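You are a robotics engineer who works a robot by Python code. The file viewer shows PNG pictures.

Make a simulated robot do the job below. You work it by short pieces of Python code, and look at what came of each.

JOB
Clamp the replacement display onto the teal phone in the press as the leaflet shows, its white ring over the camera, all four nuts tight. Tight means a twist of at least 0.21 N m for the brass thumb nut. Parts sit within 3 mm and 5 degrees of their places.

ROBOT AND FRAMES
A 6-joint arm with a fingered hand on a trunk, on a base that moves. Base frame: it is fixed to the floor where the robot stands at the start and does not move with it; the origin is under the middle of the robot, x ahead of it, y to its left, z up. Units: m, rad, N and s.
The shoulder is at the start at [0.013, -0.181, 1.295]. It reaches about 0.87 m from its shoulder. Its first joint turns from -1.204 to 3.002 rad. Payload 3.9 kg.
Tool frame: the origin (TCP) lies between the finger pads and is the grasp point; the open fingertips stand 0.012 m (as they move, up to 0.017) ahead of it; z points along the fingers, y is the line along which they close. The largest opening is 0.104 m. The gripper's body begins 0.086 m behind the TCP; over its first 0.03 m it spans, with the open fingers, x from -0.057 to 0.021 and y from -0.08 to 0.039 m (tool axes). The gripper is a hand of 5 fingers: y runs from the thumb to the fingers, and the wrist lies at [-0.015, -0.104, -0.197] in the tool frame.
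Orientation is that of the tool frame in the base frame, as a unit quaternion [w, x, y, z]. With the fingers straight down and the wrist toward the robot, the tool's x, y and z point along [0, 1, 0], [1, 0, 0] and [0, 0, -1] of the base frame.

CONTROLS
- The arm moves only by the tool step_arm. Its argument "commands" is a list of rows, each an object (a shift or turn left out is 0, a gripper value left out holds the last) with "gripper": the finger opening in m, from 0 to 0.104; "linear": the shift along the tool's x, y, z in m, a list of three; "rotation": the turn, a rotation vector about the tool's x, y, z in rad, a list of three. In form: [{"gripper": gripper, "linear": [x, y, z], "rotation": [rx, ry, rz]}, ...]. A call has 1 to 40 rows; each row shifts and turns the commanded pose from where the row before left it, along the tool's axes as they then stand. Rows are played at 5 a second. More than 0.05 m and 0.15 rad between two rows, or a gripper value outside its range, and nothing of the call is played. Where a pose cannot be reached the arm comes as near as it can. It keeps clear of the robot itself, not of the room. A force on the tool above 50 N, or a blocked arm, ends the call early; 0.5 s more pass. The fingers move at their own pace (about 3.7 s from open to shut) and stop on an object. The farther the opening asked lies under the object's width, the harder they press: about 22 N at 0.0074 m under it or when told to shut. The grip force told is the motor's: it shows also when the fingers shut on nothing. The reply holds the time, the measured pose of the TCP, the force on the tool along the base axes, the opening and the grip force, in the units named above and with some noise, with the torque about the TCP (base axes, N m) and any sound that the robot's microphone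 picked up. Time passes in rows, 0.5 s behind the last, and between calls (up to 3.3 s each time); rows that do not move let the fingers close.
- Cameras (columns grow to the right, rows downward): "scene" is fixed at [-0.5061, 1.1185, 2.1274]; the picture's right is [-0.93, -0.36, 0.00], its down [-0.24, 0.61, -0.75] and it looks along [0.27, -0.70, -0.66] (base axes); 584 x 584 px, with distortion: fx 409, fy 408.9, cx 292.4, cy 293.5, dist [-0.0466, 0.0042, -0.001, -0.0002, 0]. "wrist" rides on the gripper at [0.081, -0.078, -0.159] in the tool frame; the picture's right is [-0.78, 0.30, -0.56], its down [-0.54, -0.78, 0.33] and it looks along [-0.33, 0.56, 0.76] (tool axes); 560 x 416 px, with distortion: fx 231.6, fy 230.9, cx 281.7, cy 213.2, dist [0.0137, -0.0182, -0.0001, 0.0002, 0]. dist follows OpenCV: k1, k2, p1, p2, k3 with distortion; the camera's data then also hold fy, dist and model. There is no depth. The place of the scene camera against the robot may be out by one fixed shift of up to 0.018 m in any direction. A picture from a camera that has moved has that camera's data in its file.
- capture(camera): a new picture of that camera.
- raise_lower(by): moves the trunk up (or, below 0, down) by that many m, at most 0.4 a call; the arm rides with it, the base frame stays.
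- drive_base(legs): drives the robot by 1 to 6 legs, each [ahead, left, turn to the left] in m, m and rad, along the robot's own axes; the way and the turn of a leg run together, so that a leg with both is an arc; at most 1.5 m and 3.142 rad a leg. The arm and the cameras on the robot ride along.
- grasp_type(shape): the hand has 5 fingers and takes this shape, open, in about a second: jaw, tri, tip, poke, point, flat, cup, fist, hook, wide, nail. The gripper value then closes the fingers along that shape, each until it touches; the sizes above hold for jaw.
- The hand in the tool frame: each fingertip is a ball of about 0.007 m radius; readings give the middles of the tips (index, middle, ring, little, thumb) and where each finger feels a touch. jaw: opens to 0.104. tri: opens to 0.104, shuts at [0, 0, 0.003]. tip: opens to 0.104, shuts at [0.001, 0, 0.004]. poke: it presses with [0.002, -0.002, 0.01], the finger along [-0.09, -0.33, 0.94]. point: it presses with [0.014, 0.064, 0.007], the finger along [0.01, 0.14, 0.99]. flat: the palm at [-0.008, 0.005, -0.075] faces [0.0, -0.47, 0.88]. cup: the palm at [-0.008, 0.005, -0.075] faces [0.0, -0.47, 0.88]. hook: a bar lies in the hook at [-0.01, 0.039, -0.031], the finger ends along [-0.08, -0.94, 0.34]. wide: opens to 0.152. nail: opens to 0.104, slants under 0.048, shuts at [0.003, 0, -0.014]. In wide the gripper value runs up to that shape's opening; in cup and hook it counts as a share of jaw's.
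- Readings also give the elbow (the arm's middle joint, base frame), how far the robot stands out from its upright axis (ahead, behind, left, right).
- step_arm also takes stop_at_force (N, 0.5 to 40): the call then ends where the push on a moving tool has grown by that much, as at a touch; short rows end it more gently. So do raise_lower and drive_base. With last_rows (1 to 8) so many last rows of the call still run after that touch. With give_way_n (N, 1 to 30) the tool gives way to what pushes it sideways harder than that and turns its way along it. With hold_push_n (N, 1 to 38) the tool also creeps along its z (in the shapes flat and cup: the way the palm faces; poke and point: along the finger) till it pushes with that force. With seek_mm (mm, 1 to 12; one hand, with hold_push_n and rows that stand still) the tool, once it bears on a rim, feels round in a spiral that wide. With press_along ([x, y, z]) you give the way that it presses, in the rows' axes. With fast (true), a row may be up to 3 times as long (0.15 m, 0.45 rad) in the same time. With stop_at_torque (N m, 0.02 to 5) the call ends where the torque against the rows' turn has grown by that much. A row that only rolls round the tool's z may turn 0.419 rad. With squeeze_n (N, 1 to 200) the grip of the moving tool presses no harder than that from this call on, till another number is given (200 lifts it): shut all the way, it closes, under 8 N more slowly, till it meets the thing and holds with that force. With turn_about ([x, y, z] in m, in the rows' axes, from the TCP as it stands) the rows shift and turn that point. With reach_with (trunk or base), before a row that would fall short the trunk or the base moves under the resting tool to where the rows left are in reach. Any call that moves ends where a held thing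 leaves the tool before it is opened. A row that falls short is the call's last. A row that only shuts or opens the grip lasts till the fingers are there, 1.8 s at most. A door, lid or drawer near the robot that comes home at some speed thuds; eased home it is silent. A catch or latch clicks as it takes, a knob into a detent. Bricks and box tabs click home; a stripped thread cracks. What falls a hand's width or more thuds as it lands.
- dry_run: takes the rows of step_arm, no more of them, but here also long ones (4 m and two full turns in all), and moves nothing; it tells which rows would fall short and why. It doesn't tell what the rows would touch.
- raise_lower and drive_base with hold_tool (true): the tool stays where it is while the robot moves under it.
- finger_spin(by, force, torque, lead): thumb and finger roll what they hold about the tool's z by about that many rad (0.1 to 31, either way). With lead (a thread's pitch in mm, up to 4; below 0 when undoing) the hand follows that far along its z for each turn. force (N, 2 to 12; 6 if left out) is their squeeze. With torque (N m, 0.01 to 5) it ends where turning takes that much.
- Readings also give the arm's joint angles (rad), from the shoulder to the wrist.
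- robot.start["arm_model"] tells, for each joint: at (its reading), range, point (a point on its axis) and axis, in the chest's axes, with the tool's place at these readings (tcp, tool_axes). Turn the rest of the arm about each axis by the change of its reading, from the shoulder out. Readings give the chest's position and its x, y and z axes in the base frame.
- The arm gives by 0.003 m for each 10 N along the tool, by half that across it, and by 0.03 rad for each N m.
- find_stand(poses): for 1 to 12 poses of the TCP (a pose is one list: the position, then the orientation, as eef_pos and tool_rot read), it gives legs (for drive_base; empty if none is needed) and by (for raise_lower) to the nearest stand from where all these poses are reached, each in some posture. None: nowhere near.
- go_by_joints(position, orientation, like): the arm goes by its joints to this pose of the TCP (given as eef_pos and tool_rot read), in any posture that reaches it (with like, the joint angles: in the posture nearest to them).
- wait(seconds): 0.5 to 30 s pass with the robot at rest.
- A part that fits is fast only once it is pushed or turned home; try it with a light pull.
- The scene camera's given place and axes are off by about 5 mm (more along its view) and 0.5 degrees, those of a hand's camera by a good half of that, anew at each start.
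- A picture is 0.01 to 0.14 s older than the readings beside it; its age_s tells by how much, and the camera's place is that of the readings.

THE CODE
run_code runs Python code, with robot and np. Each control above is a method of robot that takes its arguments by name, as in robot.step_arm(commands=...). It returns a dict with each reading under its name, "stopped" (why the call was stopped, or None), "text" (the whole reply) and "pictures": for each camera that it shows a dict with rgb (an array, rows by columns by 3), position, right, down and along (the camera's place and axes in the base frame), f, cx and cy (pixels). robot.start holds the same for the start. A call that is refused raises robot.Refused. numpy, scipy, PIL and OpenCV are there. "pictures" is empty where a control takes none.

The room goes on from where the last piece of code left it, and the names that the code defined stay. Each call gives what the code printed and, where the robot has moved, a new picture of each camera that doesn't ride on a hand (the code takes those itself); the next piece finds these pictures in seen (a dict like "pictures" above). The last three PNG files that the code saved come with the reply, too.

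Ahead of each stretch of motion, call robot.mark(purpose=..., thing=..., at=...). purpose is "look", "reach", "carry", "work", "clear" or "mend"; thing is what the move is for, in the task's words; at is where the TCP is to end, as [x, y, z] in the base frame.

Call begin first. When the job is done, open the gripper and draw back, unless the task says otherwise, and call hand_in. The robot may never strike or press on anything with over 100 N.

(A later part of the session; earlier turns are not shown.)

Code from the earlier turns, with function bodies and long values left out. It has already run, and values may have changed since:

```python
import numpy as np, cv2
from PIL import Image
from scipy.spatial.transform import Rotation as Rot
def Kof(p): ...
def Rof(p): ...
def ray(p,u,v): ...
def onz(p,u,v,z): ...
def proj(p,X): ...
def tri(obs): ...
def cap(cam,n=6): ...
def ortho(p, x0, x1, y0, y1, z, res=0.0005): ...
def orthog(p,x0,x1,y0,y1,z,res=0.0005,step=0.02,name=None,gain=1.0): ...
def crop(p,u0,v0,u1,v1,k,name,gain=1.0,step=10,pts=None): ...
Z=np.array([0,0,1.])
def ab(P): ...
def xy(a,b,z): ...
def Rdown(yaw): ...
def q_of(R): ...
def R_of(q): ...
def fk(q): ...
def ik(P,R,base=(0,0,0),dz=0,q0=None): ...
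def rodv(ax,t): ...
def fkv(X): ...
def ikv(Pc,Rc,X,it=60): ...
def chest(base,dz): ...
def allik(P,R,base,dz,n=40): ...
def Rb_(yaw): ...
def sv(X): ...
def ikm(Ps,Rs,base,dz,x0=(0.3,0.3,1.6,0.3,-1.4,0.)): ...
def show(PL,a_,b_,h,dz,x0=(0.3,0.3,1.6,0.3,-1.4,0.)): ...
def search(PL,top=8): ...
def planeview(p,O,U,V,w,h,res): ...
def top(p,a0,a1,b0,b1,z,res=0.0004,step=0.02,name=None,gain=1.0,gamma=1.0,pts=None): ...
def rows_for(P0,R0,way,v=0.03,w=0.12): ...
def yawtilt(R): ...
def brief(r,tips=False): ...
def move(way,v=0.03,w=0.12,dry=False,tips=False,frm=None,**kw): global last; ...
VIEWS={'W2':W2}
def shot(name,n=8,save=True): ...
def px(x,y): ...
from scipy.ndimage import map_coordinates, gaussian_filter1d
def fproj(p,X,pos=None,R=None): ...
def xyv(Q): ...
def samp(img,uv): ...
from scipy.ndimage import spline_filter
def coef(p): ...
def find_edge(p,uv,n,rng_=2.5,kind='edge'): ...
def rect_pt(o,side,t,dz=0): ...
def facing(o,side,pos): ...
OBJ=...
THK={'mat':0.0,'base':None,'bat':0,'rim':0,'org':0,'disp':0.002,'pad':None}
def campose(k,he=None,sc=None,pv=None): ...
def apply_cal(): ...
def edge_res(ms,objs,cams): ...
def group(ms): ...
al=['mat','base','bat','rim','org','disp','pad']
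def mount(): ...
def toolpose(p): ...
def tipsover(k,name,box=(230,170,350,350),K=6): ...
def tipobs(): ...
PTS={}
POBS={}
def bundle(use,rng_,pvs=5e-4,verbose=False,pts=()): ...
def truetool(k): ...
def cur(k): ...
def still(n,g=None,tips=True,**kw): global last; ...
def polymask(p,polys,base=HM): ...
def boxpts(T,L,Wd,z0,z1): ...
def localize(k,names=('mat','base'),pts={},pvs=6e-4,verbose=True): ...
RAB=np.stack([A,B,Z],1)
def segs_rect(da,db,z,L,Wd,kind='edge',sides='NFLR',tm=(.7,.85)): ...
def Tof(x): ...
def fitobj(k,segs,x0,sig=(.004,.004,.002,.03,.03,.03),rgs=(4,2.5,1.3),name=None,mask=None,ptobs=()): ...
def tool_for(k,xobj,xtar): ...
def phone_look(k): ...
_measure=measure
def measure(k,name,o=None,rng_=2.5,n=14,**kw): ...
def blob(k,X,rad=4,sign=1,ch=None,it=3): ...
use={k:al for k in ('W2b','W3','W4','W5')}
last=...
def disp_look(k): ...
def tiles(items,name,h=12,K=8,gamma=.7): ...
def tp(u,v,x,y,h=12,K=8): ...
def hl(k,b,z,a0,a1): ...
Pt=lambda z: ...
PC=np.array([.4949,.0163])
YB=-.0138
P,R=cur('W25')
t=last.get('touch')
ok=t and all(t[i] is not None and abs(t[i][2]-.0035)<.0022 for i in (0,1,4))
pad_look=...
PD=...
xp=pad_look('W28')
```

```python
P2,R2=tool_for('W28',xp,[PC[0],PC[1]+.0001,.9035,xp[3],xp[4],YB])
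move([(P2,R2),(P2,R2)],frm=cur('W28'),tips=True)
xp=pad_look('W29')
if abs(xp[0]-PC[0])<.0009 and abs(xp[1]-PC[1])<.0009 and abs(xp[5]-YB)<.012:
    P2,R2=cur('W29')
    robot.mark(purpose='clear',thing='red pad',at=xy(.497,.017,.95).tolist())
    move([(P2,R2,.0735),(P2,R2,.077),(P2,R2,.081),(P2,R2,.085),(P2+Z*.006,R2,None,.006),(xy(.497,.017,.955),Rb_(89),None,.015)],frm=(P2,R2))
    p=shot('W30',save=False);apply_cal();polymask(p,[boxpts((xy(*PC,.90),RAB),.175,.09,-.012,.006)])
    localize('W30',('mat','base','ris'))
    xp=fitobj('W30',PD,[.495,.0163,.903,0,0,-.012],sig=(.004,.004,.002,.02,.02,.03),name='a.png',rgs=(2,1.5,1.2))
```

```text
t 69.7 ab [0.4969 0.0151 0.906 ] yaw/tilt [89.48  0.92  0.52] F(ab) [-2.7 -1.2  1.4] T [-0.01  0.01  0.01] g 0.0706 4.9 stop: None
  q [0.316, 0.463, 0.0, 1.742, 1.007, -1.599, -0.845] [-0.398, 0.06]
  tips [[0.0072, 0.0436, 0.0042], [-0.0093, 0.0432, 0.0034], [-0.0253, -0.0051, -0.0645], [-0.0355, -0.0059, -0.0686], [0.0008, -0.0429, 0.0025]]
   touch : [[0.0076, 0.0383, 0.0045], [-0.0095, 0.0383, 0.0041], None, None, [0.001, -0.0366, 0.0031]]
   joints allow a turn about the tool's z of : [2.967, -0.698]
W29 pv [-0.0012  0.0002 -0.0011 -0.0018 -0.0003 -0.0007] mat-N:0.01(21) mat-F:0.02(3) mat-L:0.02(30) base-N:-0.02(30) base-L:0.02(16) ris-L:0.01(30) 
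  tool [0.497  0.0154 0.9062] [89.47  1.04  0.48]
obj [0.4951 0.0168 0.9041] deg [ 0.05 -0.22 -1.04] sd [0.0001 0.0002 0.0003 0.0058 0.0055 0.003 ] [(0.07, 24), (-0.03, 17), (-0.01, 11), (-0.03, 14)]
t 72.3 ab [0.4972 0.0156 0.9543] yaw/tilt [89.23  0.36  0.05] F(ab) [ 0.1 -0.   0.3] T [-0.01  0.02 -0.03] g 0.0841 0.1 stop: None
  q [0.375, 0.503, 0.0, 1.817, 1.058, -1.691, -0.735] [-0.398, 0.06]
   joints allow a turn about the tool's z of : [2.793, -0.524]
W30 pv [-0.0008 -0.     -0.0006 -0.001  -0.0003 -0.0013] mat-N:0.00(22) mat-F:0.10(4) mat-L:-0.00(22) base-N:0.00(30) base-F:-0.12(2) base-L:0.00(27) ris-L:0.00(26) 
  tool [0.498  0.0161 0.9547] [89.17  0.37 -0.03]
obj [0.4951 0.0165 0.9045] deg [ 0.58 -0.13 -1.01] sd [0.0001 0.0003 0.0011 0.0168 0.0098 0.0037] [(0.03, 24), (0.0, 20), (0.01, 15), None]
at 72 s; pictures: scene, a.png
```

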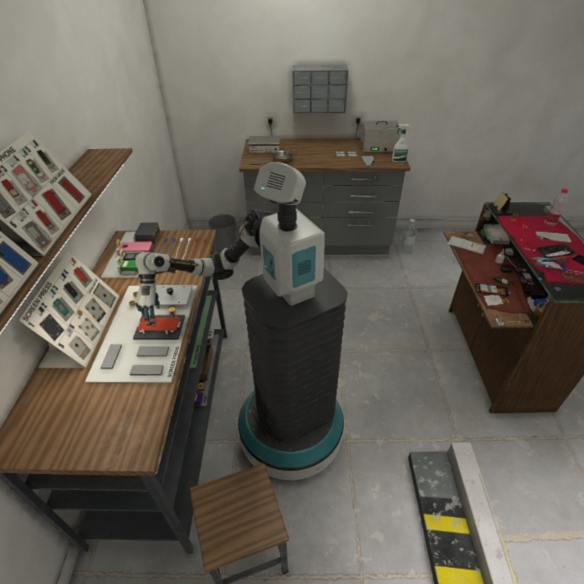

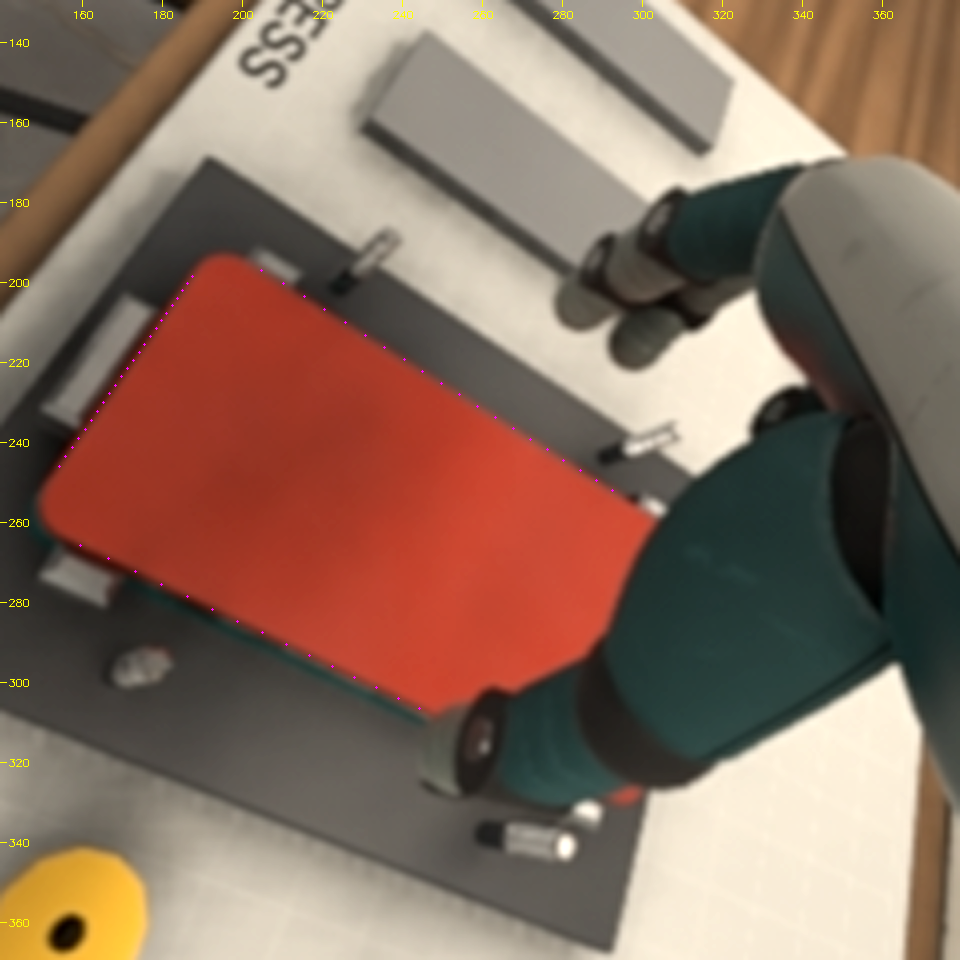

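```python
VIEWS['S30']=cap('scene',8);apply_cal()
for n,o in dict(hNL=[('W2b',px(543,935)),('S0',(178.3,302))],hFR=[('W2b',px(790,897)),('S0',(163,286.3))],knob=[('W2b',px(711,922)),('S0',(169.3,290))],cFL=[('W2b',px(693,701)),('W22',px(897,948)),('W3',px(770,1013))],n0=[('W2b',px(511,823)),('W7',px(420,915)),('W17',px(402,930))],n3=[('W2b',px(770,624)),('W3',px(889,971)),('W21',px(1000,1002)),('W22',px(1039,950))]).items():
    X,e=tri([(VIEWS[k],*uv) for k,uv in o]);print(n,ab(X),e)
Image.fromarray(np.hstack([top(VIEWS['W2b'],.39,.59,-.25,-.10,.894,res=0.00022,step=0.01),top(VIEWS['S30'],.39,.59,-.25,-.10,.894,res=0.00022,step=0.01)])).save('b.png')
bx=last['robot x, y, heading'];BASE=(bx[0],bx[1],bx[2]);print(BASE)
def showb(PL):
    X,e,ps=ikm([xy(*p[:3]) for p in PL],[Rb_(p[3]) for p in PL],BASE,0)
    for p,x,ee,s_ in zip(PL,X,e,sv(X)): print(p,x.round(2),round(ee,3),'sv',round(s_,3))
showb([(a,b,z,y) for y in (-50,-40,-30,-20) for a,b in ((.486,-.176),(.495,.016)) for z in (.912,.96)])
```

```text
hNL [ 0.4391 -0.1259  0.8924] [0.0009, 0.0009]
hFR [ 0.5342 -0.2385  0.8909] [0.0001, 0.0001]
knob [ 0.4881 -0.1852  0.913 ] [0.0005, 0.0005]
cFL [ 0.5732 -0.1187  0.8885] [0.0012, 0.0003, 0.0015]
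n0 [ 0.46   -0.0804  0.8972] [0.0002, 0.0002, 0.0002]
n3 [ 0.6089 -0.1028  0.9378] [0.0088, 0.0001, 0.0327, 0.0312]
(-0.0579, 0.0055, 0.886)
(0.486, -0.176, 0.912, -50) [ 0.03  0.44  1.93 -0.2  -1.82  1.34] 0.0 sv 0.09
(0.486, -0.176, 0.96, -50) [ 0.09  0.5   2.02 -0.15 -1.96  1.31] 0.0 sv 0.073
(0.495, 0.016, 0.912, -50) [ 0.37 -0.15  1.56 -0.79 -1.74  1.22] 0.0 sv 0.15
(0.495, 0.016, 0.96, -50) [ 0.43 -0.16  1.63 -0.82 -1.84  1.12] 0.0 sv 0.152
(0.486, -0.176, 0.912, -40) [-0.04  0.51  1.99 -0.11 -1.73  1.26] 0.0 sv 0.081
(0.486, -0.176, 0.96, -40) [ 0.01  0.59  2.09 -0.03 -1.87  1.27] 0.0 sv 0.062
(0.495, 0.016, 0.912, -40) [ 0.32 -0.14  1.64 -0.74 -1.66  1.06] 0.0 sv 0.146
(0.495, 0.016, 0.96, -40) [ 0.39 -0.15  1.71 -0.77 -1.77  0.96] 0.0 sv 0.143
(0.486, -0.176, 0.912, -30) [-0.12  0.6   2.04  0.   -1.62  1.21] 0.0 sv 0.071
(0.486, -0.176, 0.96, -30) [-0.09  0.72  2.15  0.11 -1.75  1.26] 0.0 sv 0.049
(0.495, 0.016, 0.912, -30) [ 0.28 -0.13  1.71 -0.67 -1.6   0.9 ] 0.0 sv 0.139
(0.495, 0.016, 0.96, -30) [ 0.35 -0.14  1.78 -0.69 -1.71  0.81] 0.0 sv 0.134
(0.486, -0.176, 0.912, -20) [-0.21  0.72  2.08  0.12 -1.48  1.17] 0.0 sv 0.06
(0.486, -0.176, 0.96, -20) [-0.23  0.92  2.19  0.27 -1.56  1.3 ] 0.0 sv 0.032
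(0.495, 0.016, 0.912, -20) [ 0.25 -0.1   1.78 -0.57 -1.55  0.74] 0.0 sv 0.133
(0.495, 0.016, 0.96, -20) [ 0.32 -0.11  1.85 -0.58 -1.67  0.66] 0.0 sv 0.126
at 72 s; pictures: b.png
```

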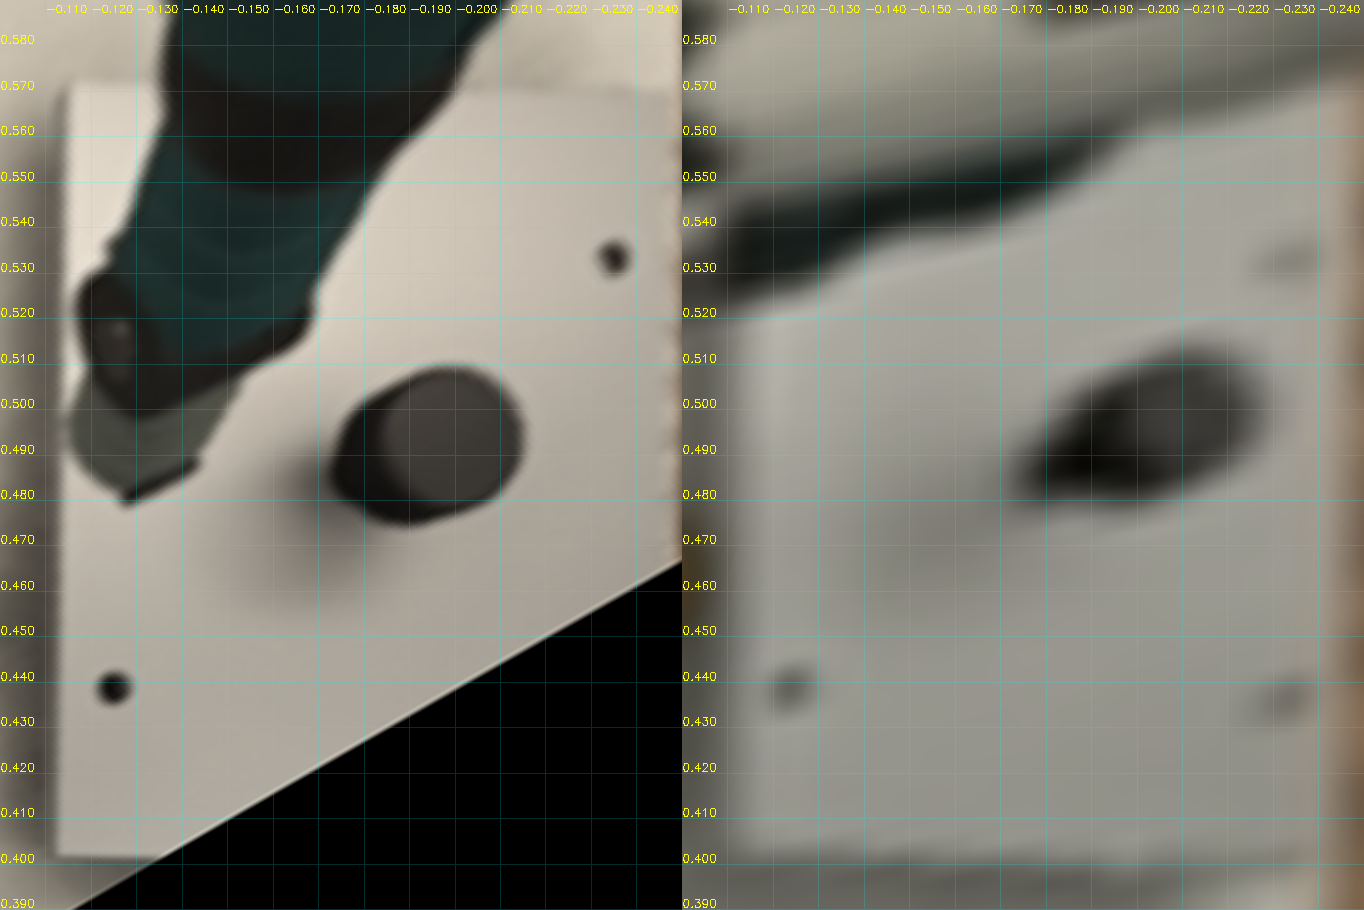

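```python
robot.mark(purpose='reach',thing='top plate of the press',at=xy(.4858,-.18,.917).tolist())
w1=[(xy(.505,-.015,.96),Rb_(35),.07),(xy(.505,-.085,.958),Rb_(-12),.056)]
w2=[(xy(.490,-.16,.952),Rb_(-33),.05),(xy(.4858,-.18,.944),Rb_(-35),.05)]
move(w1+w2,frm=cur('W30'),w=.14,dry=True)
move(w1,frm=cur('W30'),w=.14);p=shot('W31')
move(w2,v=.02,tips=True);p=shot('W32')
```

```text
17 every row is in reach
fingertips at the last pose, as now bent (base frame): [[0.567, 0.007, 0.939], [0.562, -0.009, 0.939], [0.503, -0.012, 0.999], [0.5, -0.023, 1.006], [0.467, 0.022, 0.941]]
t 75.4 ab [ 0.5017 -0.0839  0.9576] yaw/tilt [-12.42  -0.12   0.71] F(ab) [0.5 0.4 0.3] T [-0.03  0.02  0.01] g 0.0549 0.0 stop: None
  q [0.138, 0.328, 0.0, 2.059, -0.099, -1.702, 0.73] [-0.398, 0.06]
   joints allow a turn about the tool's z of : [0.873, -2.269]
t 77.1 ab [ 0.4874 -0.1814  0.9444] yaw/tilt [-34.99  -0.01  -0.36] F(ab) [-0.1 -0.6  0.9] T [ 0.   -0.02  0.03] g 0.0503 0.1 stop: None
  q [-0.047, 0.613, 0.0, 2.087, -0.002, -1.778, 1.234] [-0.398, 0.06]
  tips [[0.0091, 0.0319, 0.0036], [-0.0087, 0.0326, 0.0042], [-0.0251, -0.0066, -0.0549], [-0.037, -0.0086, -0.0611], [0.0005, -0.0329, 0.0029]]
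   joints allow a turn about the tool's z of : [0.349, -0.349]
at 77 s; pictures: scene, W31.png, W32.png
```

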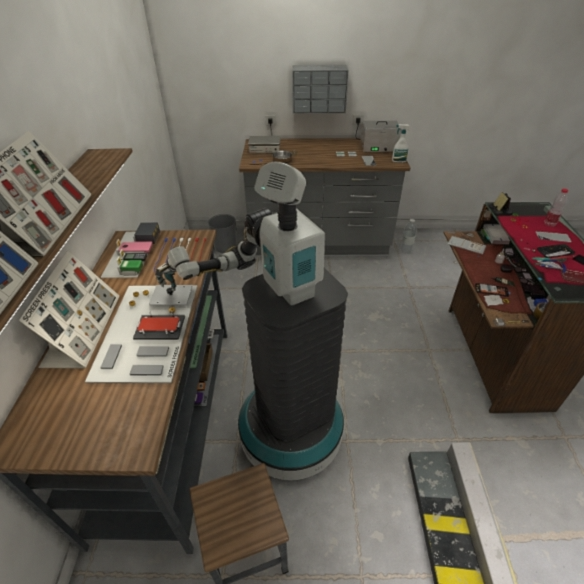

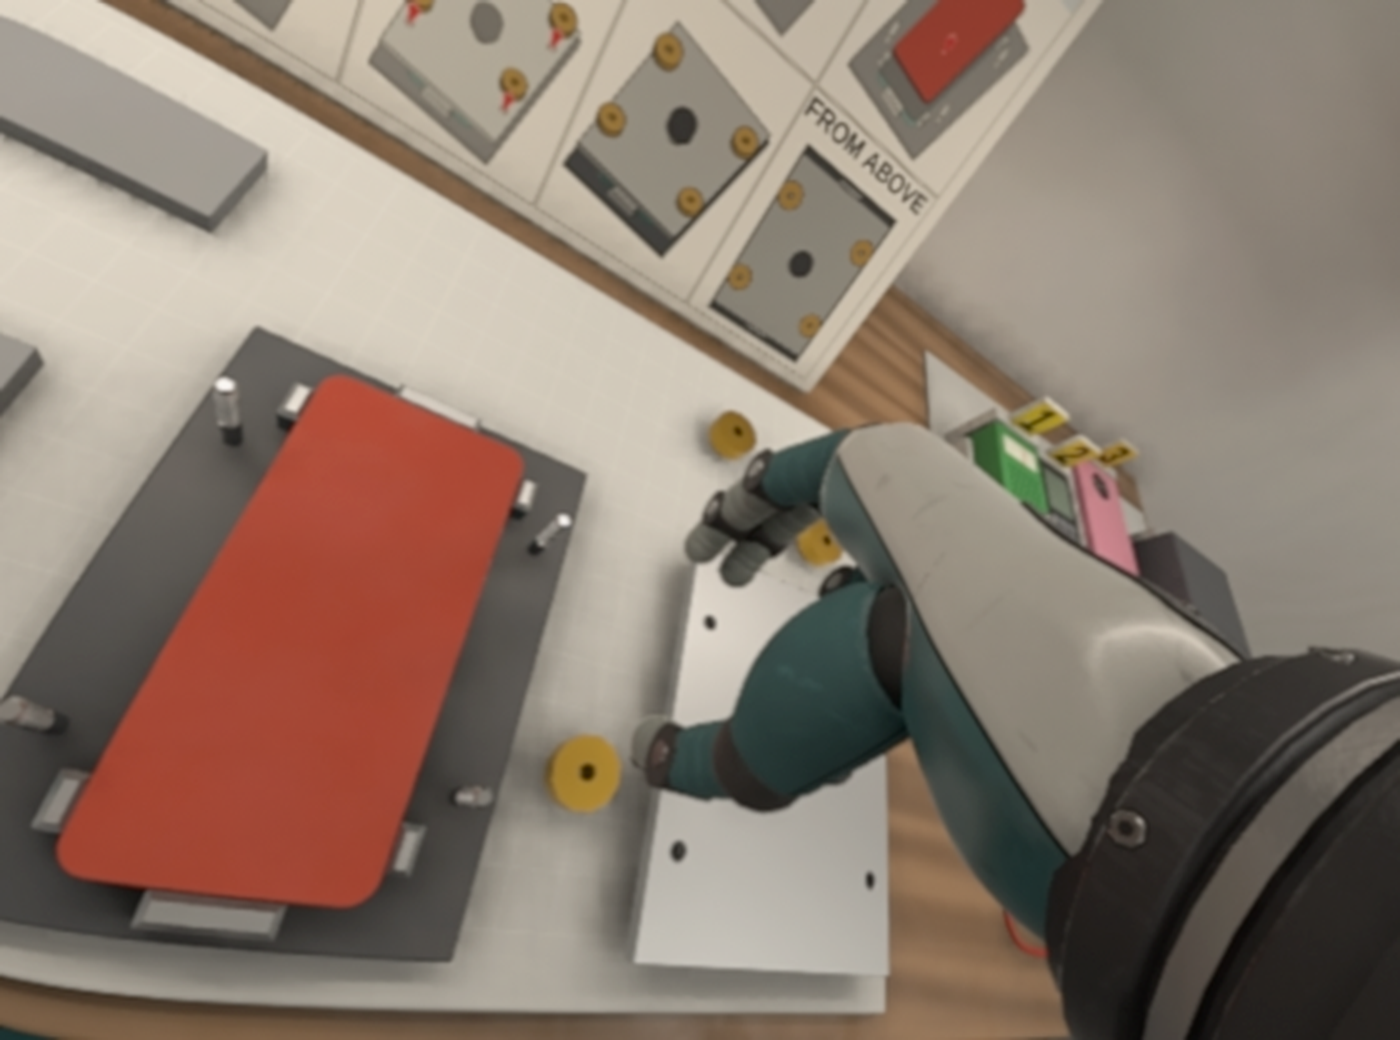

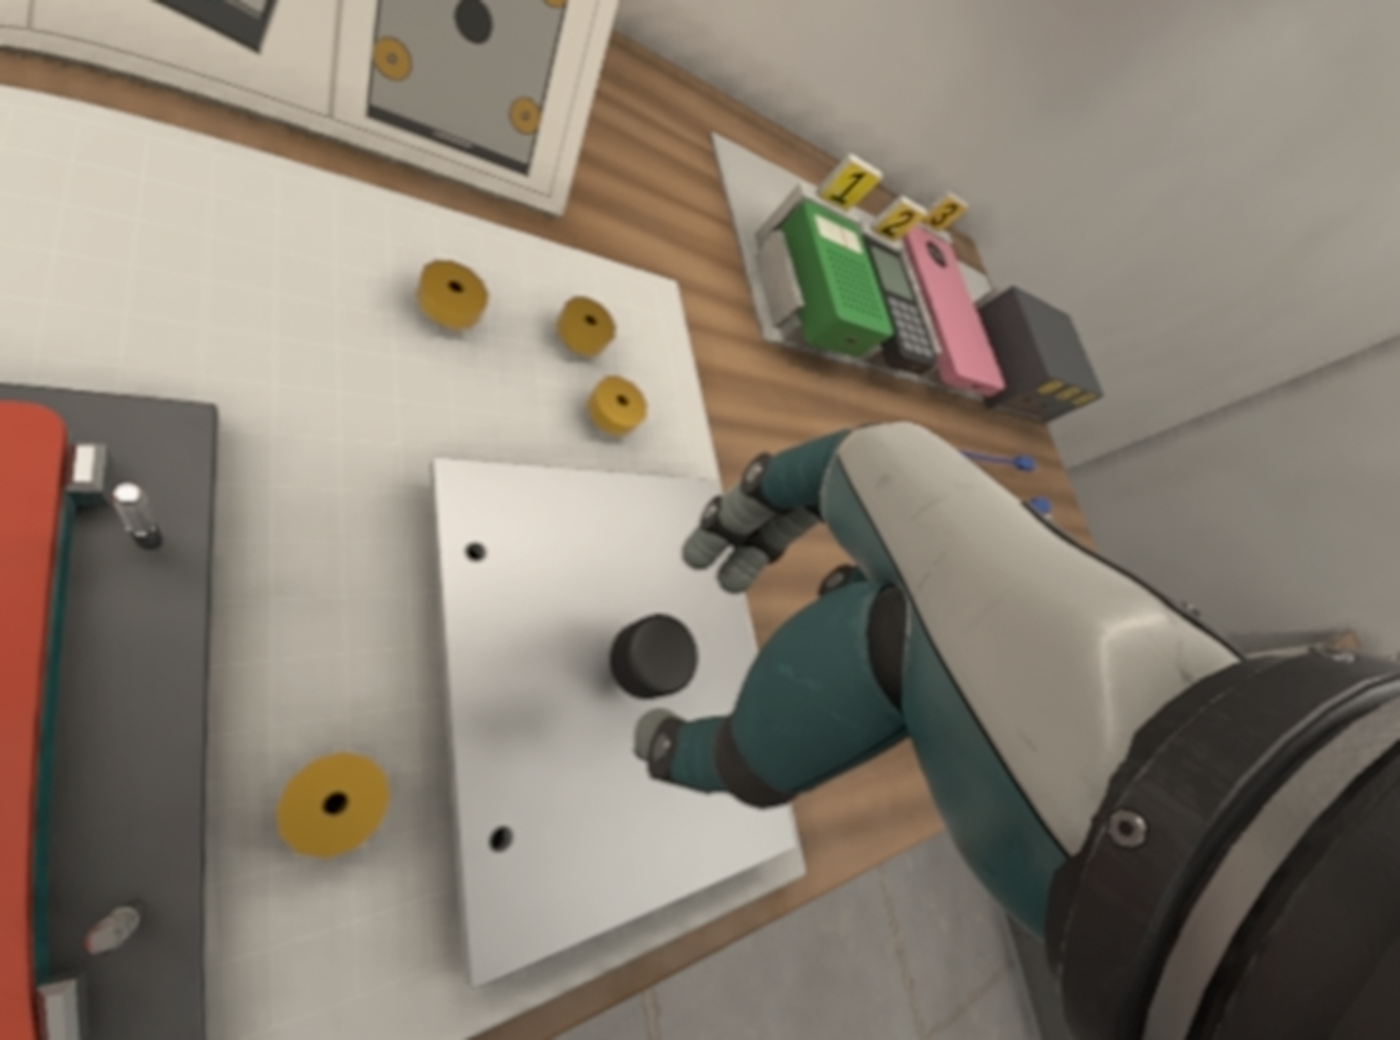

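```python
apply_cal()
def blobuv(k,uv,rad=4,sign=1,ch=None,it=4,thr=.5):
    p=VIEWS[k];uv=np.array(uv,float);img=p['rgb'].astype(float);img=img.mean(2) if ch is None else img@np.array(ch,float)
    cf=spline_filter(img,3);g=np.arange(-rad,rad+.01,.25);U,V=np.meshgrid(g,g);m=np.hypot(U,V)<=rad;ring=m&(np.hypot(U,V)>rad-1)
    for _ in range(it):
        w=sign*map_coordinates(cf,[uv[1]+V,uv[0]+U],order=3,prefilter=False,mode='nearest');bg=np.percentile(w[ring],70);w=np.clip((w-bg)/(w[m].max()-bg),0,1)
        w=np.clip((w-thr+.15)/.3,0,1)*m;uv=uv+np.array([(w*U).sum(),(w*V).sum()])/w.sum()
    return uv
obs=dict(n0=dict(W2b=(511,823),W7=(420,915),W31=(588,772),W32=(335,803)),n3=dict(W3=(889,971),W21=(1000,1002),W31=(738,431),W32=(456,286)),n1=dict(W31=(826,540),W32=(623,400)),n2=dict(W32=(591,320)),
 hNL=dict(W2b=(543,935),W31=(678,851),W32=(501,838)),hFL=dict(W31=(710,622),W32=(476,551)),hNR=dict(W31=(870,880)),hFR=dict(W2b=(790,897)))
for n,o in obs.items():
    POBS[n]={k:blobuv(k,px(*uv),8 if (n in('n0','hNL','hFL') and k in('W7','W32')) else (6 if n in('n0','hNL','hFL') else 4.5),-1,ch=(1,0,0),thr=.4) for k,uv in o.items()}
    k=list(o)[-1];PTS[n]=ab(onz(VIEWS[k],*POBS[n][k],.897 if n[0]=='n' else .894))
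POBS['sFL']['W31']=blobuv('W31',px(225,385),5,thr=.7);POBS['sFR']['W31']=blobuv('W31',px(563,520),4,thr=.7);POBS['sFR']['W32']=blobuv('W32',px(127,492),6,thr=.7)
OBJ['plate']=np.array([.4858,-.181,.894,-.014,.17,.135]);THK['plate']=None
use['W31']=['mat','base','plate'];use['W32']=['mat','base','plate'];use['W2b']=al+['plate'];use['W22']=['mat','base','ris','pad']
pts=['sFL','sFR','sNR','n0','n3','n1','hNL','hFL']
bundle(use,2.5,pts=pts);bundle(use,1.3,verbose=2,pts=pts)
for n in ('n2','hNR','hFR'):
    k=list(POBS[n])[0];PTS[n]=ab(onz(VIEWS[k],*POBS[n][k],PTS['n0' if n[0]=='n' else 'hNL'][2]));print(n,PTS[n])
P,R=truetool('W32');print(ab(P),yawtilt(R))
crop(VIEWS['W32'],150,90,290,290,6,'a.png',gain=1.3)
```

```text
cost 237.88747086658785 HE [-0.0004  0.0005 -0.0011 -0.      0.0029  0.0014] [0.0002 0.0002 0.0004 0.0008 0.0006 0.001 ] 
SC [ 0.0101  0.003   0.007  -0.005  -0.0057  0.0132]
base [ 0.4949  0.0159  0.8886 -0.0129  0.1899  0.1359] [0.0002 0.0002 0.0005 0.0013 0.0003 0.0002]
bat [ 0.4842  0.1512  0.8946 -0.0124  0.0655  0.0404] [0.0003 0.0003 0.0006 0.0024 0.0001 0.0001]
disp [ 0.5084  0.2526  0.8892 -0.0132  0.158   0.0713] [0.0004 0.0004 0.0006 0.0018 0.0003 0.0002]
mat [ 0.5501  0.0153  0.877  -0.0126  0.3301  0.56  ] [0.0003 0.0002 0.0006 0.0013 0.0006 0.0009]
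org [ 0.547   0.1508  0.8941 -0.0169  0.015   0.0248] [0.0005 0.0005 0.001  0.0083 0.0001 0.0002]
pad [ 0.6526  0.174   0.8916 -0.0109  0.0744  0.1628] [0.0005 0.0004 0.0006 0.0017 0.0002 0.0003]
plate [ 0.4862 -0.1826  0.8902 -0.022   0.1732  0.1398] [0.0006 0.0224 0.001  0.0022 0.0007 0.0447]
rim [ 0.4915  0.151   0.8947 -0.0118  0.1568  0.07  ] [0.0003 0.0004 0.0007 0.0015 0.0004 0.0002]
ris [ 0.503   0.1506  0.8878 -0.0137  0.0975  0.0452] [0.0218 0.0004 0.0005 0.0022 0.0436 0.0003]
sFL [0.5438 0.0693 0.9248]
sFR [ 0.5424 -0.0388  0.9249]
sNR [ 0.446  -0.0372  0.9265]
n0 [ 0.4608 -0.081   0.8938]
n3 [ 0.6531 -0.13    0.894 ]
n1 [ 0.5835 -0.1763  0.9328]
hNL [ 0.4386 -0.1246  0.8959]
hFL [ 0.5345 -0.126   0.8961]
[[-0.0002  0.0003 -0.0003  0.0005 -0.0001 -0.0011]
 [ 0.0001  0.0006 -0.0005  0.0008  0.0008 -0.0009]
 [-0.0004  0.     -0.     -0.0004 -0.0007  0.0001]
 [-0.0002  0.0006  0.0005  0.0002 -0.0005  0.0006]
 [ 0.      0.      0.     -0.     -0.      0.0001]
 [-0.0001 -0.      0.0011 -0.0006  0.0003  0.0006]
 [ 0.0011 -0.0002 -0.0009 -0.0008  0.001  -0.0002]
 [ 0.0006  0.0009 -0.0003 -0.      0.0008  0.0003]
 [ 0.0001 -0.0006 -0.0009 -0.0004 -0.0005  0.0006]
 [-0.0005  0.0007  0.0012 -0.0011 -0.0004  0.0002]
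 [-0.0009 -0.0002  0.      0.0001 -0.0003  0.0001]
 [-0.0007 -0.0003 -0.0008 -0.0013  0.001  -0.0008]
 [ 0.0004  0.0001 -0.0005 -0.0002  0.      0.0003]
 [ 0.0003  0.0003  0.0002  0.0015 -0.0013  0.0004]]
W3-disp-N:-0.27(14) S0-mat-R:-0.26(14) S0-pad-N:0.70(9) S0-pad-L:0.66(14) W31-base-N:0.24(13) W31-plate-N:-0.28(14) W32-plate-N:0.47(14)
n1-W31:[-0.   6.8]
n2 [ 0.6525 -0.1919  0.8938]
hNR [ 0.4368 -0.2324  0.8959]
hFR [ 0.5329 -0.2341  0.8959]
[ 0.4867 -0.18    0.9448] [-34.9569  -0.0462  -0.3595]
at 77 s; pictures: a.png
```

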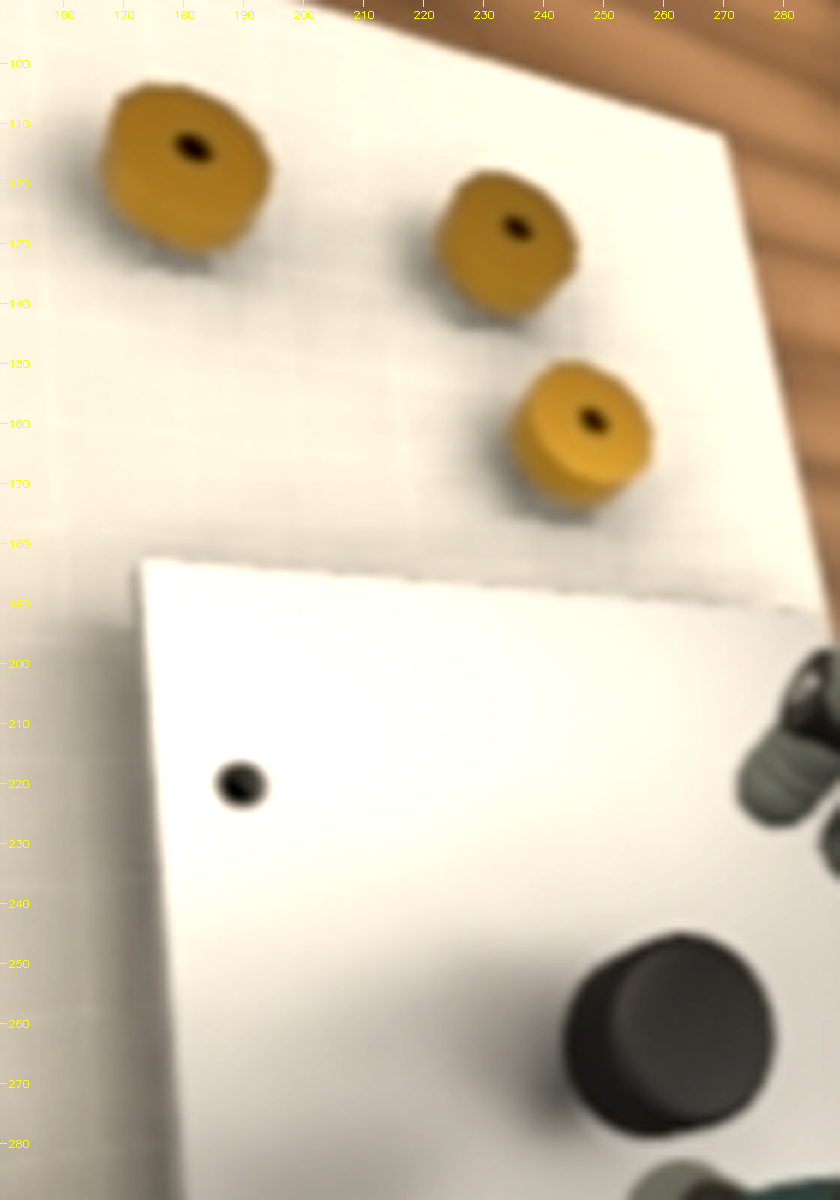

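```python
POBS['n1'].pop('W31');PTS['n1']=ab(onz(VIEWS['W32'],*POBS['n1']['W32'],.894));print(PTS['n1'])
SCN=np.array([.4951,.0159]);YB=-.013
for n,(i,j) in dict(sNL=(-1,1),sFL=(1,1),sFR=(1,-1),sNR=(-1,-1)).items(): PTS[n]=np.array([SCN[0]+i*.048-YB*j*.054,SCN[1]+j*.054+YB*i*.048,.9249])
for z in (.915,.92,.925): print(z,ab(onz(VIEWS['W32'],265,261,z)),ab(onz(VIEWS['W2b'],*px(711,922),z)))
an=np.linspace(0,6.283,40);circ=lambda c,r_,z: xyv(np.stack([c[0]+r_*np.cos(an),c[1]+r_*np.sin(an),an*0+z],1))
KN=(.4857,-.1793)
crop(VIEWS['W32'],230,230,295,295,14,'a.png',gain=1.8,pts=np.vstack([circ(KN,.0145,.924),circ(KN,.0145,.908)]))
```

```text
[ 0.6095 -0.2012  0.894 ]
0.915 [ 0.4865 -0.1848  0.915 ] [ 0.4874 -0.1845  0.915 ]
0.92 [ 0.486  -0.1817  0.92  ] [ 0.4861 -0.1811  0.92  ]
0.925 [ 0.4855 -0.1786  0.925 ] [ 0.4847 -0.1778  0.925 ]
at 77 s; pictures: a.png
```

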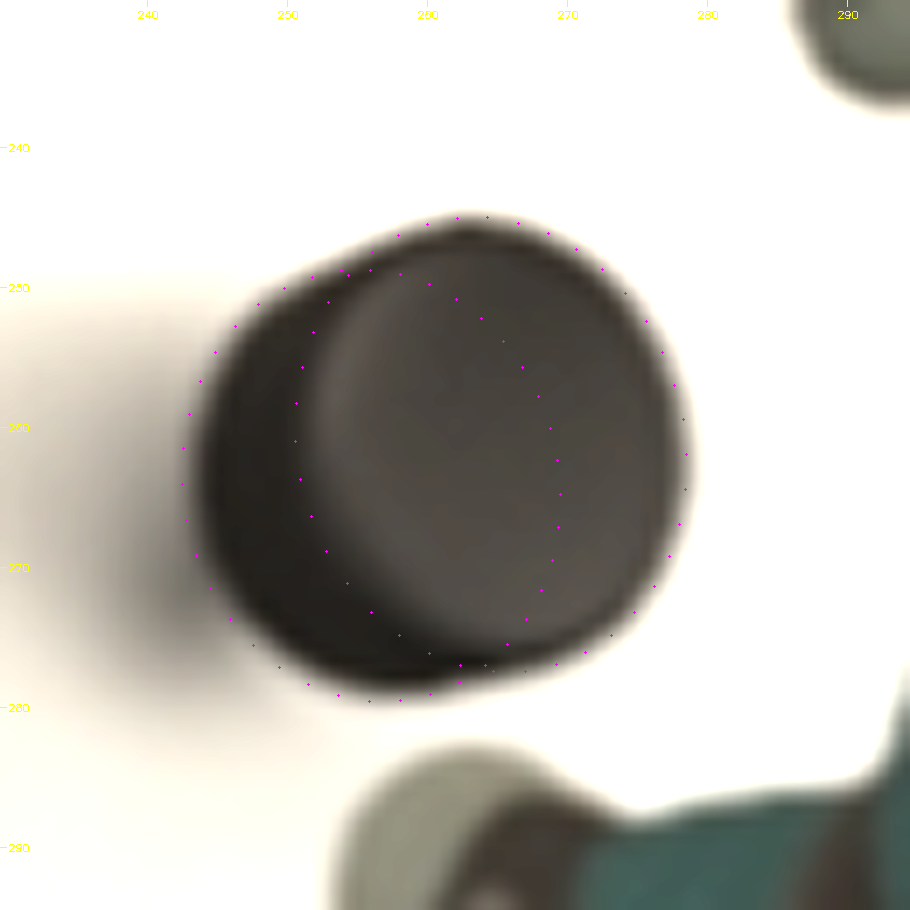

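```python
Rk=Rb_(-35);Pg=xy(*KN,.9178)-Rk[:,1]*.001
move([(Pg+Z*.015,Rk),(Pg,Rk,.042)],v=.008,frm=cur('W32'),stop_at_force=5)
p=shot('W33',save=False);P,R=localize('W33',('mat','base'),pts={n:blobuv('W33',fproj(p,xyv(PTS[n]))[0],8,-1,ch=(1,0,0),thr=.4) for n in ('hNL','hFL','n0')})
e=Pg-P;print(ab(e));Pq=Pg if np.abs(e).max()>.0008 else P
move([(Pq,R,.034),(Pq,R,.030),(Pq,R,.026),(Pq,R,.016),(Pq,R,.016)],frm=(P,R),squeeze_n=16,tips=True)
p=shot('W34');P,R=localize('W34',('mat','base'))
```

```text
t 78.7 ab [ 0.4851 -0.1801  0.918 ] yaw/tilt [-34.99  -0.14   0.08] F(ab) [ 0.1  0.4 -0.1] T [-0.01 -0.01  0.02] g 0.0426 0.0 stop: None
  q [-0.075, 0.565, 0.0, 2.039, -0.044, -1.705, 1.232] [-0.398, 0.06]
   joints allow a turn about the tool's z of : [0.524, -0.524]
W33 pv [-0.0009  0.0009 -0.0003 -0.0014  0.0003  0.0002] mat-N:-0.05(7) mat-F:-0.01(15) mat-R:-0.00(15) base-F:-0.05(7) 
  tool [ 0.485  -0.1783  0.9183] [-34.9   -0.19   0.16]
[-0.0001 -0.0004 -0.0005]
t 80.8 ab [ 0.4852 -0.18    0.9183] yaw/tilt [-34.9   0.    0. ] F(ab) [ 0.1  0.2 -0.4] T [-0.03 -0.06  0.01] g 0.0267 11.1 stop: None
  q [-0.075, 0.565, 0.0, 2.04, -0.044, -1.703, 1.232] [-0.398, 0.06]
  tips [[0.0082, 0.0194, 0.0033], [-0.009, 0.0188, 0.0028], [-0.0243, -0.0055, -0.0638], [-0.0353, -0.0068, -0.0696], [0.0006, -0.0191, 0.0025]]
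   mean force : [-0.5, 0.13, 0.04]
   touch : [[0.0055, 0.0155, 0.0038], [-0.0063, 0.0154, 0.0035], None, None, [-0.0003, -0.014, 0.0014]]
   joints allow a turn about the tool's z of : [0.524, -0.524]
W34 pv [-0.0007  0.0012 -0.0002 -0.0011 -0.0004  0.0005] mat-N:-0.02(7) mat-F:-0.00(15) mat-R:-0.00(16) base-F:-0.02(8) 
  tool [ 0.4849 -0.1782  0.9185] [-34.85  -0.09   0.21]
at 81 s; pictures: scene, W34.png
```

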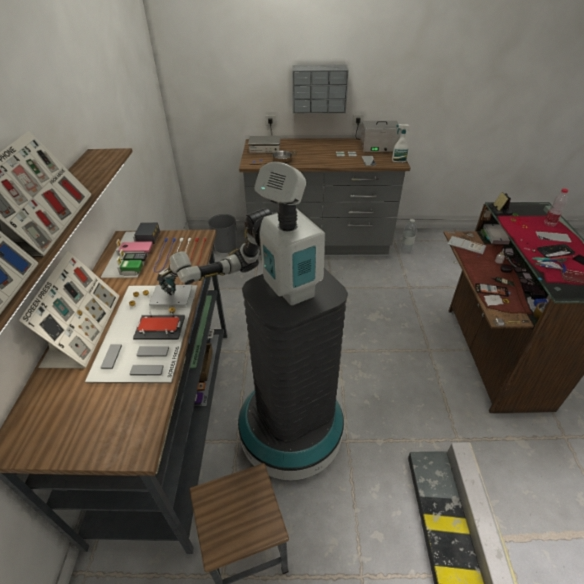

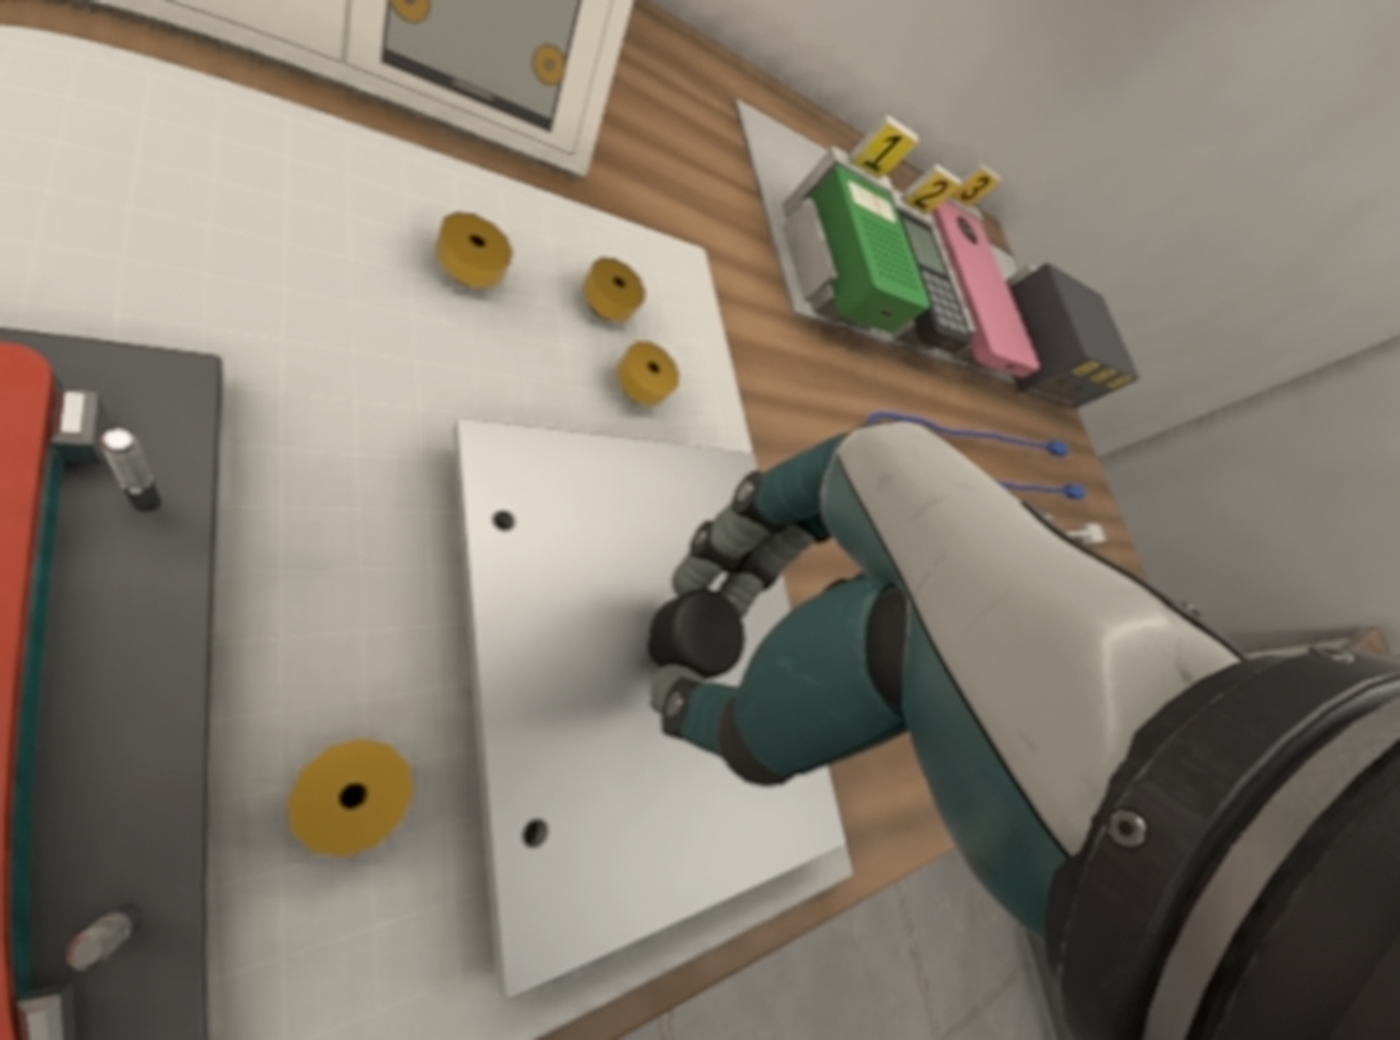

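```python
o=np.array([KN[0],KN[1],.896,-.0146,.170,.135])
for k in ('W32','W33','W34'):
    G=group(_measure(k,'plate',o,2.5,n=24,thk=0))
    print(k,[(g[2],len(v[0]),ab(np.mean([onz(VIEWS[k],*e,.896)-rect_pt(o,g[2],t)[0] for t,e in zip(*v)],0))[:2]) for g,v in G.items()])
robot.mark(purpose='carry',thing='top plate of the press',at=xy(*SCN,.935).tolist())
P,R=cur('W34')
move([(P,R,.008),(P+Z*.009,R)],v=.003,frm=(P,R),squeeze_n=18,tips=True)
p=shot('W35');P,R=localize('W35',('mat','base'))
```

```text
W32 [('N', 24, array([0.0004, 0.0001])), ('F', 24, array([-0.0006,  0.0002])), ('L', 24, array([-0.0001, -0.0016])), ('R', 4, array([ 0.0001, -0.0013]))]
W33 [('N', 24, array([0.0003, 0.0001])), ('F', 24, array([-0.0005,  0.0001])), ('L', 11, array([ 0.0001, -0.0016])), ('R', 4, array([-0.0001,  0.0006]))]
W34 [('N', 24, array([0.0009, 0.0003])), ('F', 24, array([ 0.0002, -0.0001])), ('R', 3, array([-0.0002,  0.0015]))]
t 82.2 ab [ 0.486  -0.1804  0.9269] yaw/tilt [-34.99  -0.14   0.08] F(ab) [ 0.4 -0.1 -5. ] T [0.01 0.02 0.  ] g 0.0224 17.7 stop: None
  q [-0.07, 0.585, 0.0, 2.059, -0.024, -1.73, 1.237] [-0.398, 0.06]
  tips [[0.0084, 0.0188, 0.0046], [-0.0097, 0.0185, 0.0044], [-0.0251, -0.0057, -0.0653], [-0.0368, -0.0055, -0.0701], [0.0002, -0.0175, 0.0022]]
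   touch : [[0.0073, 0.0157, 0.0042], [-0.0074, 0.0151, 0.0037], None, None, [0.0007, -0.0129, 0.003]]
   joints allow a turn about the tool's z of : [0.524, -0.524]
W35 pv [-0.0002  0.0008 -0.0002  0.0005 -0.0006 -0.0002] mat-N:0.02(7) mat-F:0.05(15) mat-R:-0.04(13) base-F:-0.05(8) 
  tool [ 0.4852 -0.1785  0.927 ] [-34.99  -0.19   0.1 ]
at 82 s; pictures: scene, W35.png
```

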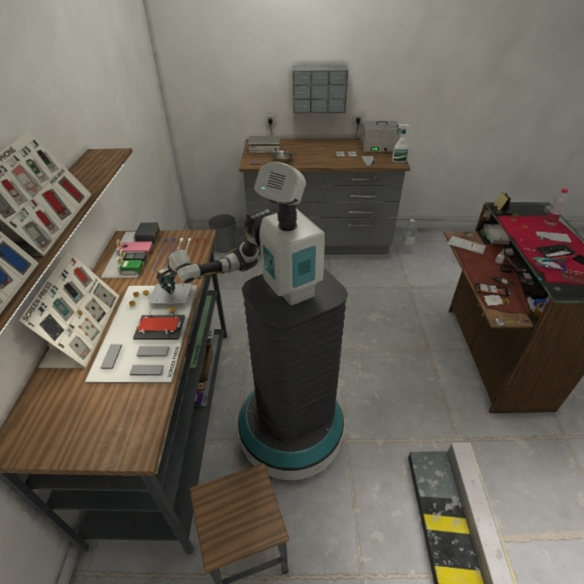

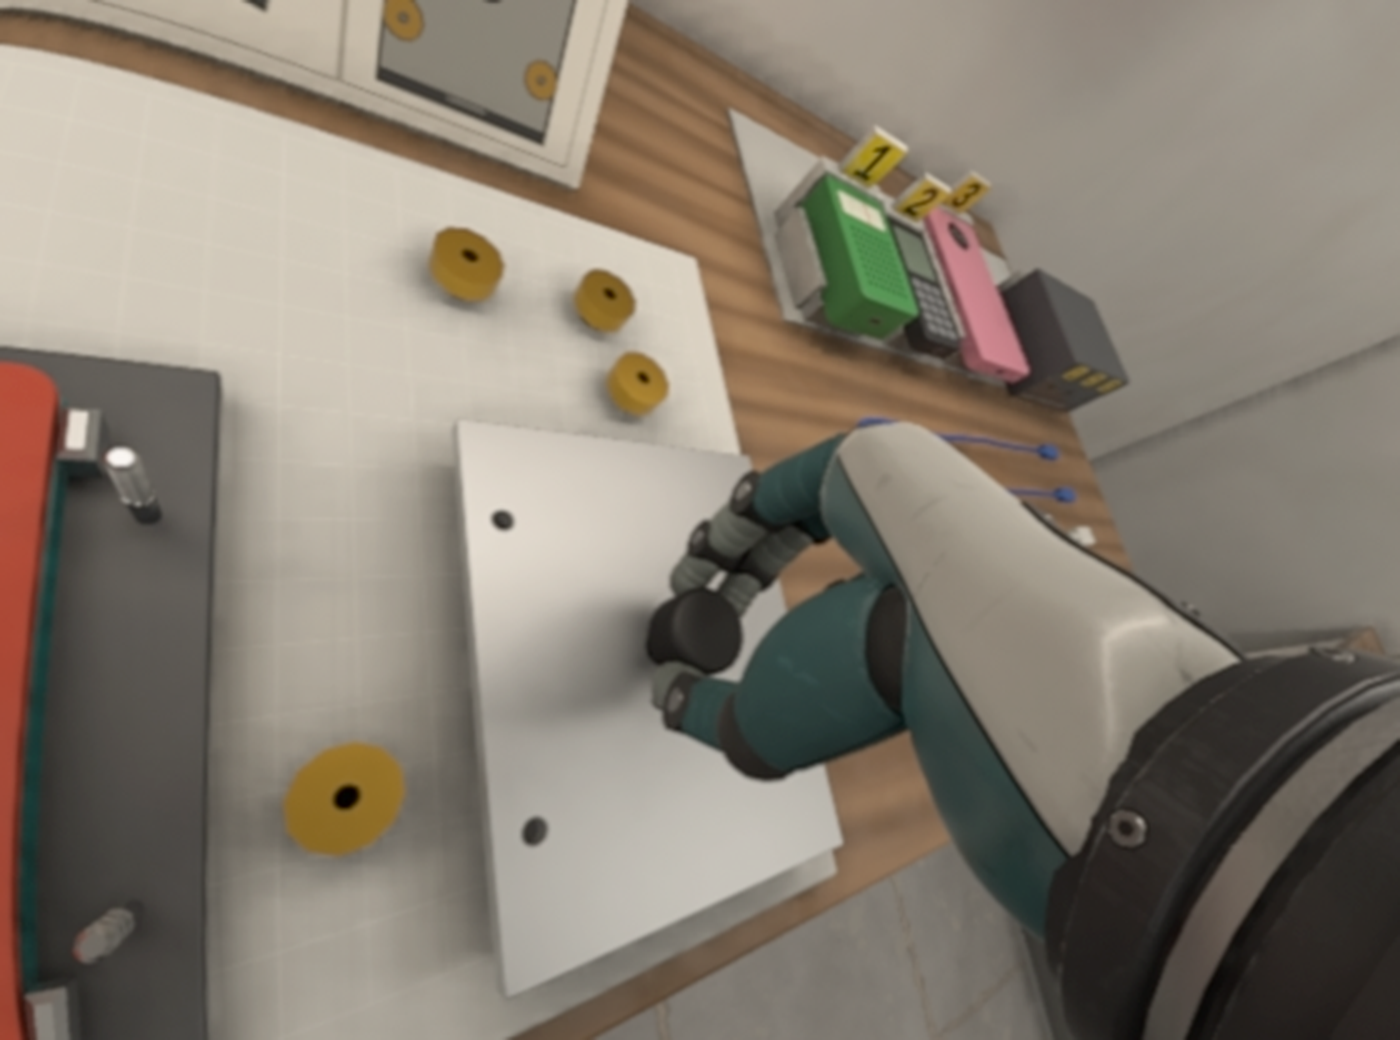

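```python
PLT=segs_rect(0,0,0,.1691,.1325,sides='NFLR',tm=(.9,.9));HOL={'hNL':(-.048,.054,0),'hFL':(.048,.054,0)}
def plate_fit(k,x0,name=None):
    p=VIEWS[k];P,R=Tof(np.array(x0));po=[(X,blobuv(k,fproj(p,P+R@np.array(X))[0],9,-1,ch=(1,0,0),thr=.35,it=6)) for X in HOL.values()]
    x=fitobj(k,PLT,x0,sig=(.004,.004,.002,.03,.03,.03),ptobs=po,rgs=(5,2.5,1.3));P,R=Tof(x)
    print('  holes res',[(fproj(p,P+R@np.array(X))[0]-uv).round(2) for X,uv in po]);return x
x33=plate_fit('W33',[*KN,.896,0,0,-.0146]);xq=plate_fit('W35',[*KN,.9045,0,0,-.0146])
tg=lambda a,b,z: tool_for('W35',xq,[a,b,z,x33[3],x33[4],YB])
way=[tg(.486,-.177,.925)+(None,.01),tg(.488,-.14,.948)+(None,.015),tg(.495,0.0,.948)+(None,.022),tg(SCN[0],SCN[1],.944)+(None,.008)]
move(way,frm=cur('W35'),dry=True)
move(way,frm=cur('W35'),tips=True)
p=shot('W36')
```

```text
obj [ 0.4856 -0.1796  0.8959] deg [ 0.32  0.11 -0.91] sd [0.0001 0.0001 0.0001 0.0019 0.0024 0.0011] [(-0.07, 24), (0.01, 21), (0.2, 24), (-0.04, 5)]
  holes res [array([0.41, 0.12]), array([0.26, 0.05])]
obj [ 0.4867 -0.1803  0.9031] deg [ 1.15  0.9  -1.22] sd [0.0001 0.0001 0.0001 0.0021 0.0026 0.0011] [(-0.1, 24), (-0.03, 23), (0.17, 24), (-0.1, 5)]
  holes res [array([0.34, 0.17]), array([0.31, 0.12])]
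16 every row is in reach
fingertips at the last pose, as now bent (base frame): [[0.474, 0.201, 0.963], [0.47, 0.184, 0.963], [0.441, 0.174, 1.032], [0.437, 0.163, 1.037], [0.435, 0.201, 0.965]]
t 86.1 ab [0.4938 0.0164 0.9669] yaw/tilt [-34.57   0.92  -1.04] F(ab) [-0.   1.  -4.7] T [-0.01  0.01  0.02] g 0.0228 17.9 stop: None
  q [0.375, -0.173, 0.0, 1.759, -0.778, -1.731, 0.859] [-0.398, 0.06]
  tips [[0.0084, 0.0188, 0.0046], [-0.0097, 0.0185, 0.0044], [-0.0251, -0.0057, -0.0653], [-0.0368, -0.0055, -0.0701], [0.0006, -0.0168, 0.0016]]
   touch : [[0.0069, 0.0147, 0.0048], [-0.0074, 0.0148, 0.0037], None, None, [-0.0002, -0.0124, 0.0021]]
   joints allow a turn about the tool's z of : [0.524, -2.618]
at 86 s; pictures: scene, W36.png
```

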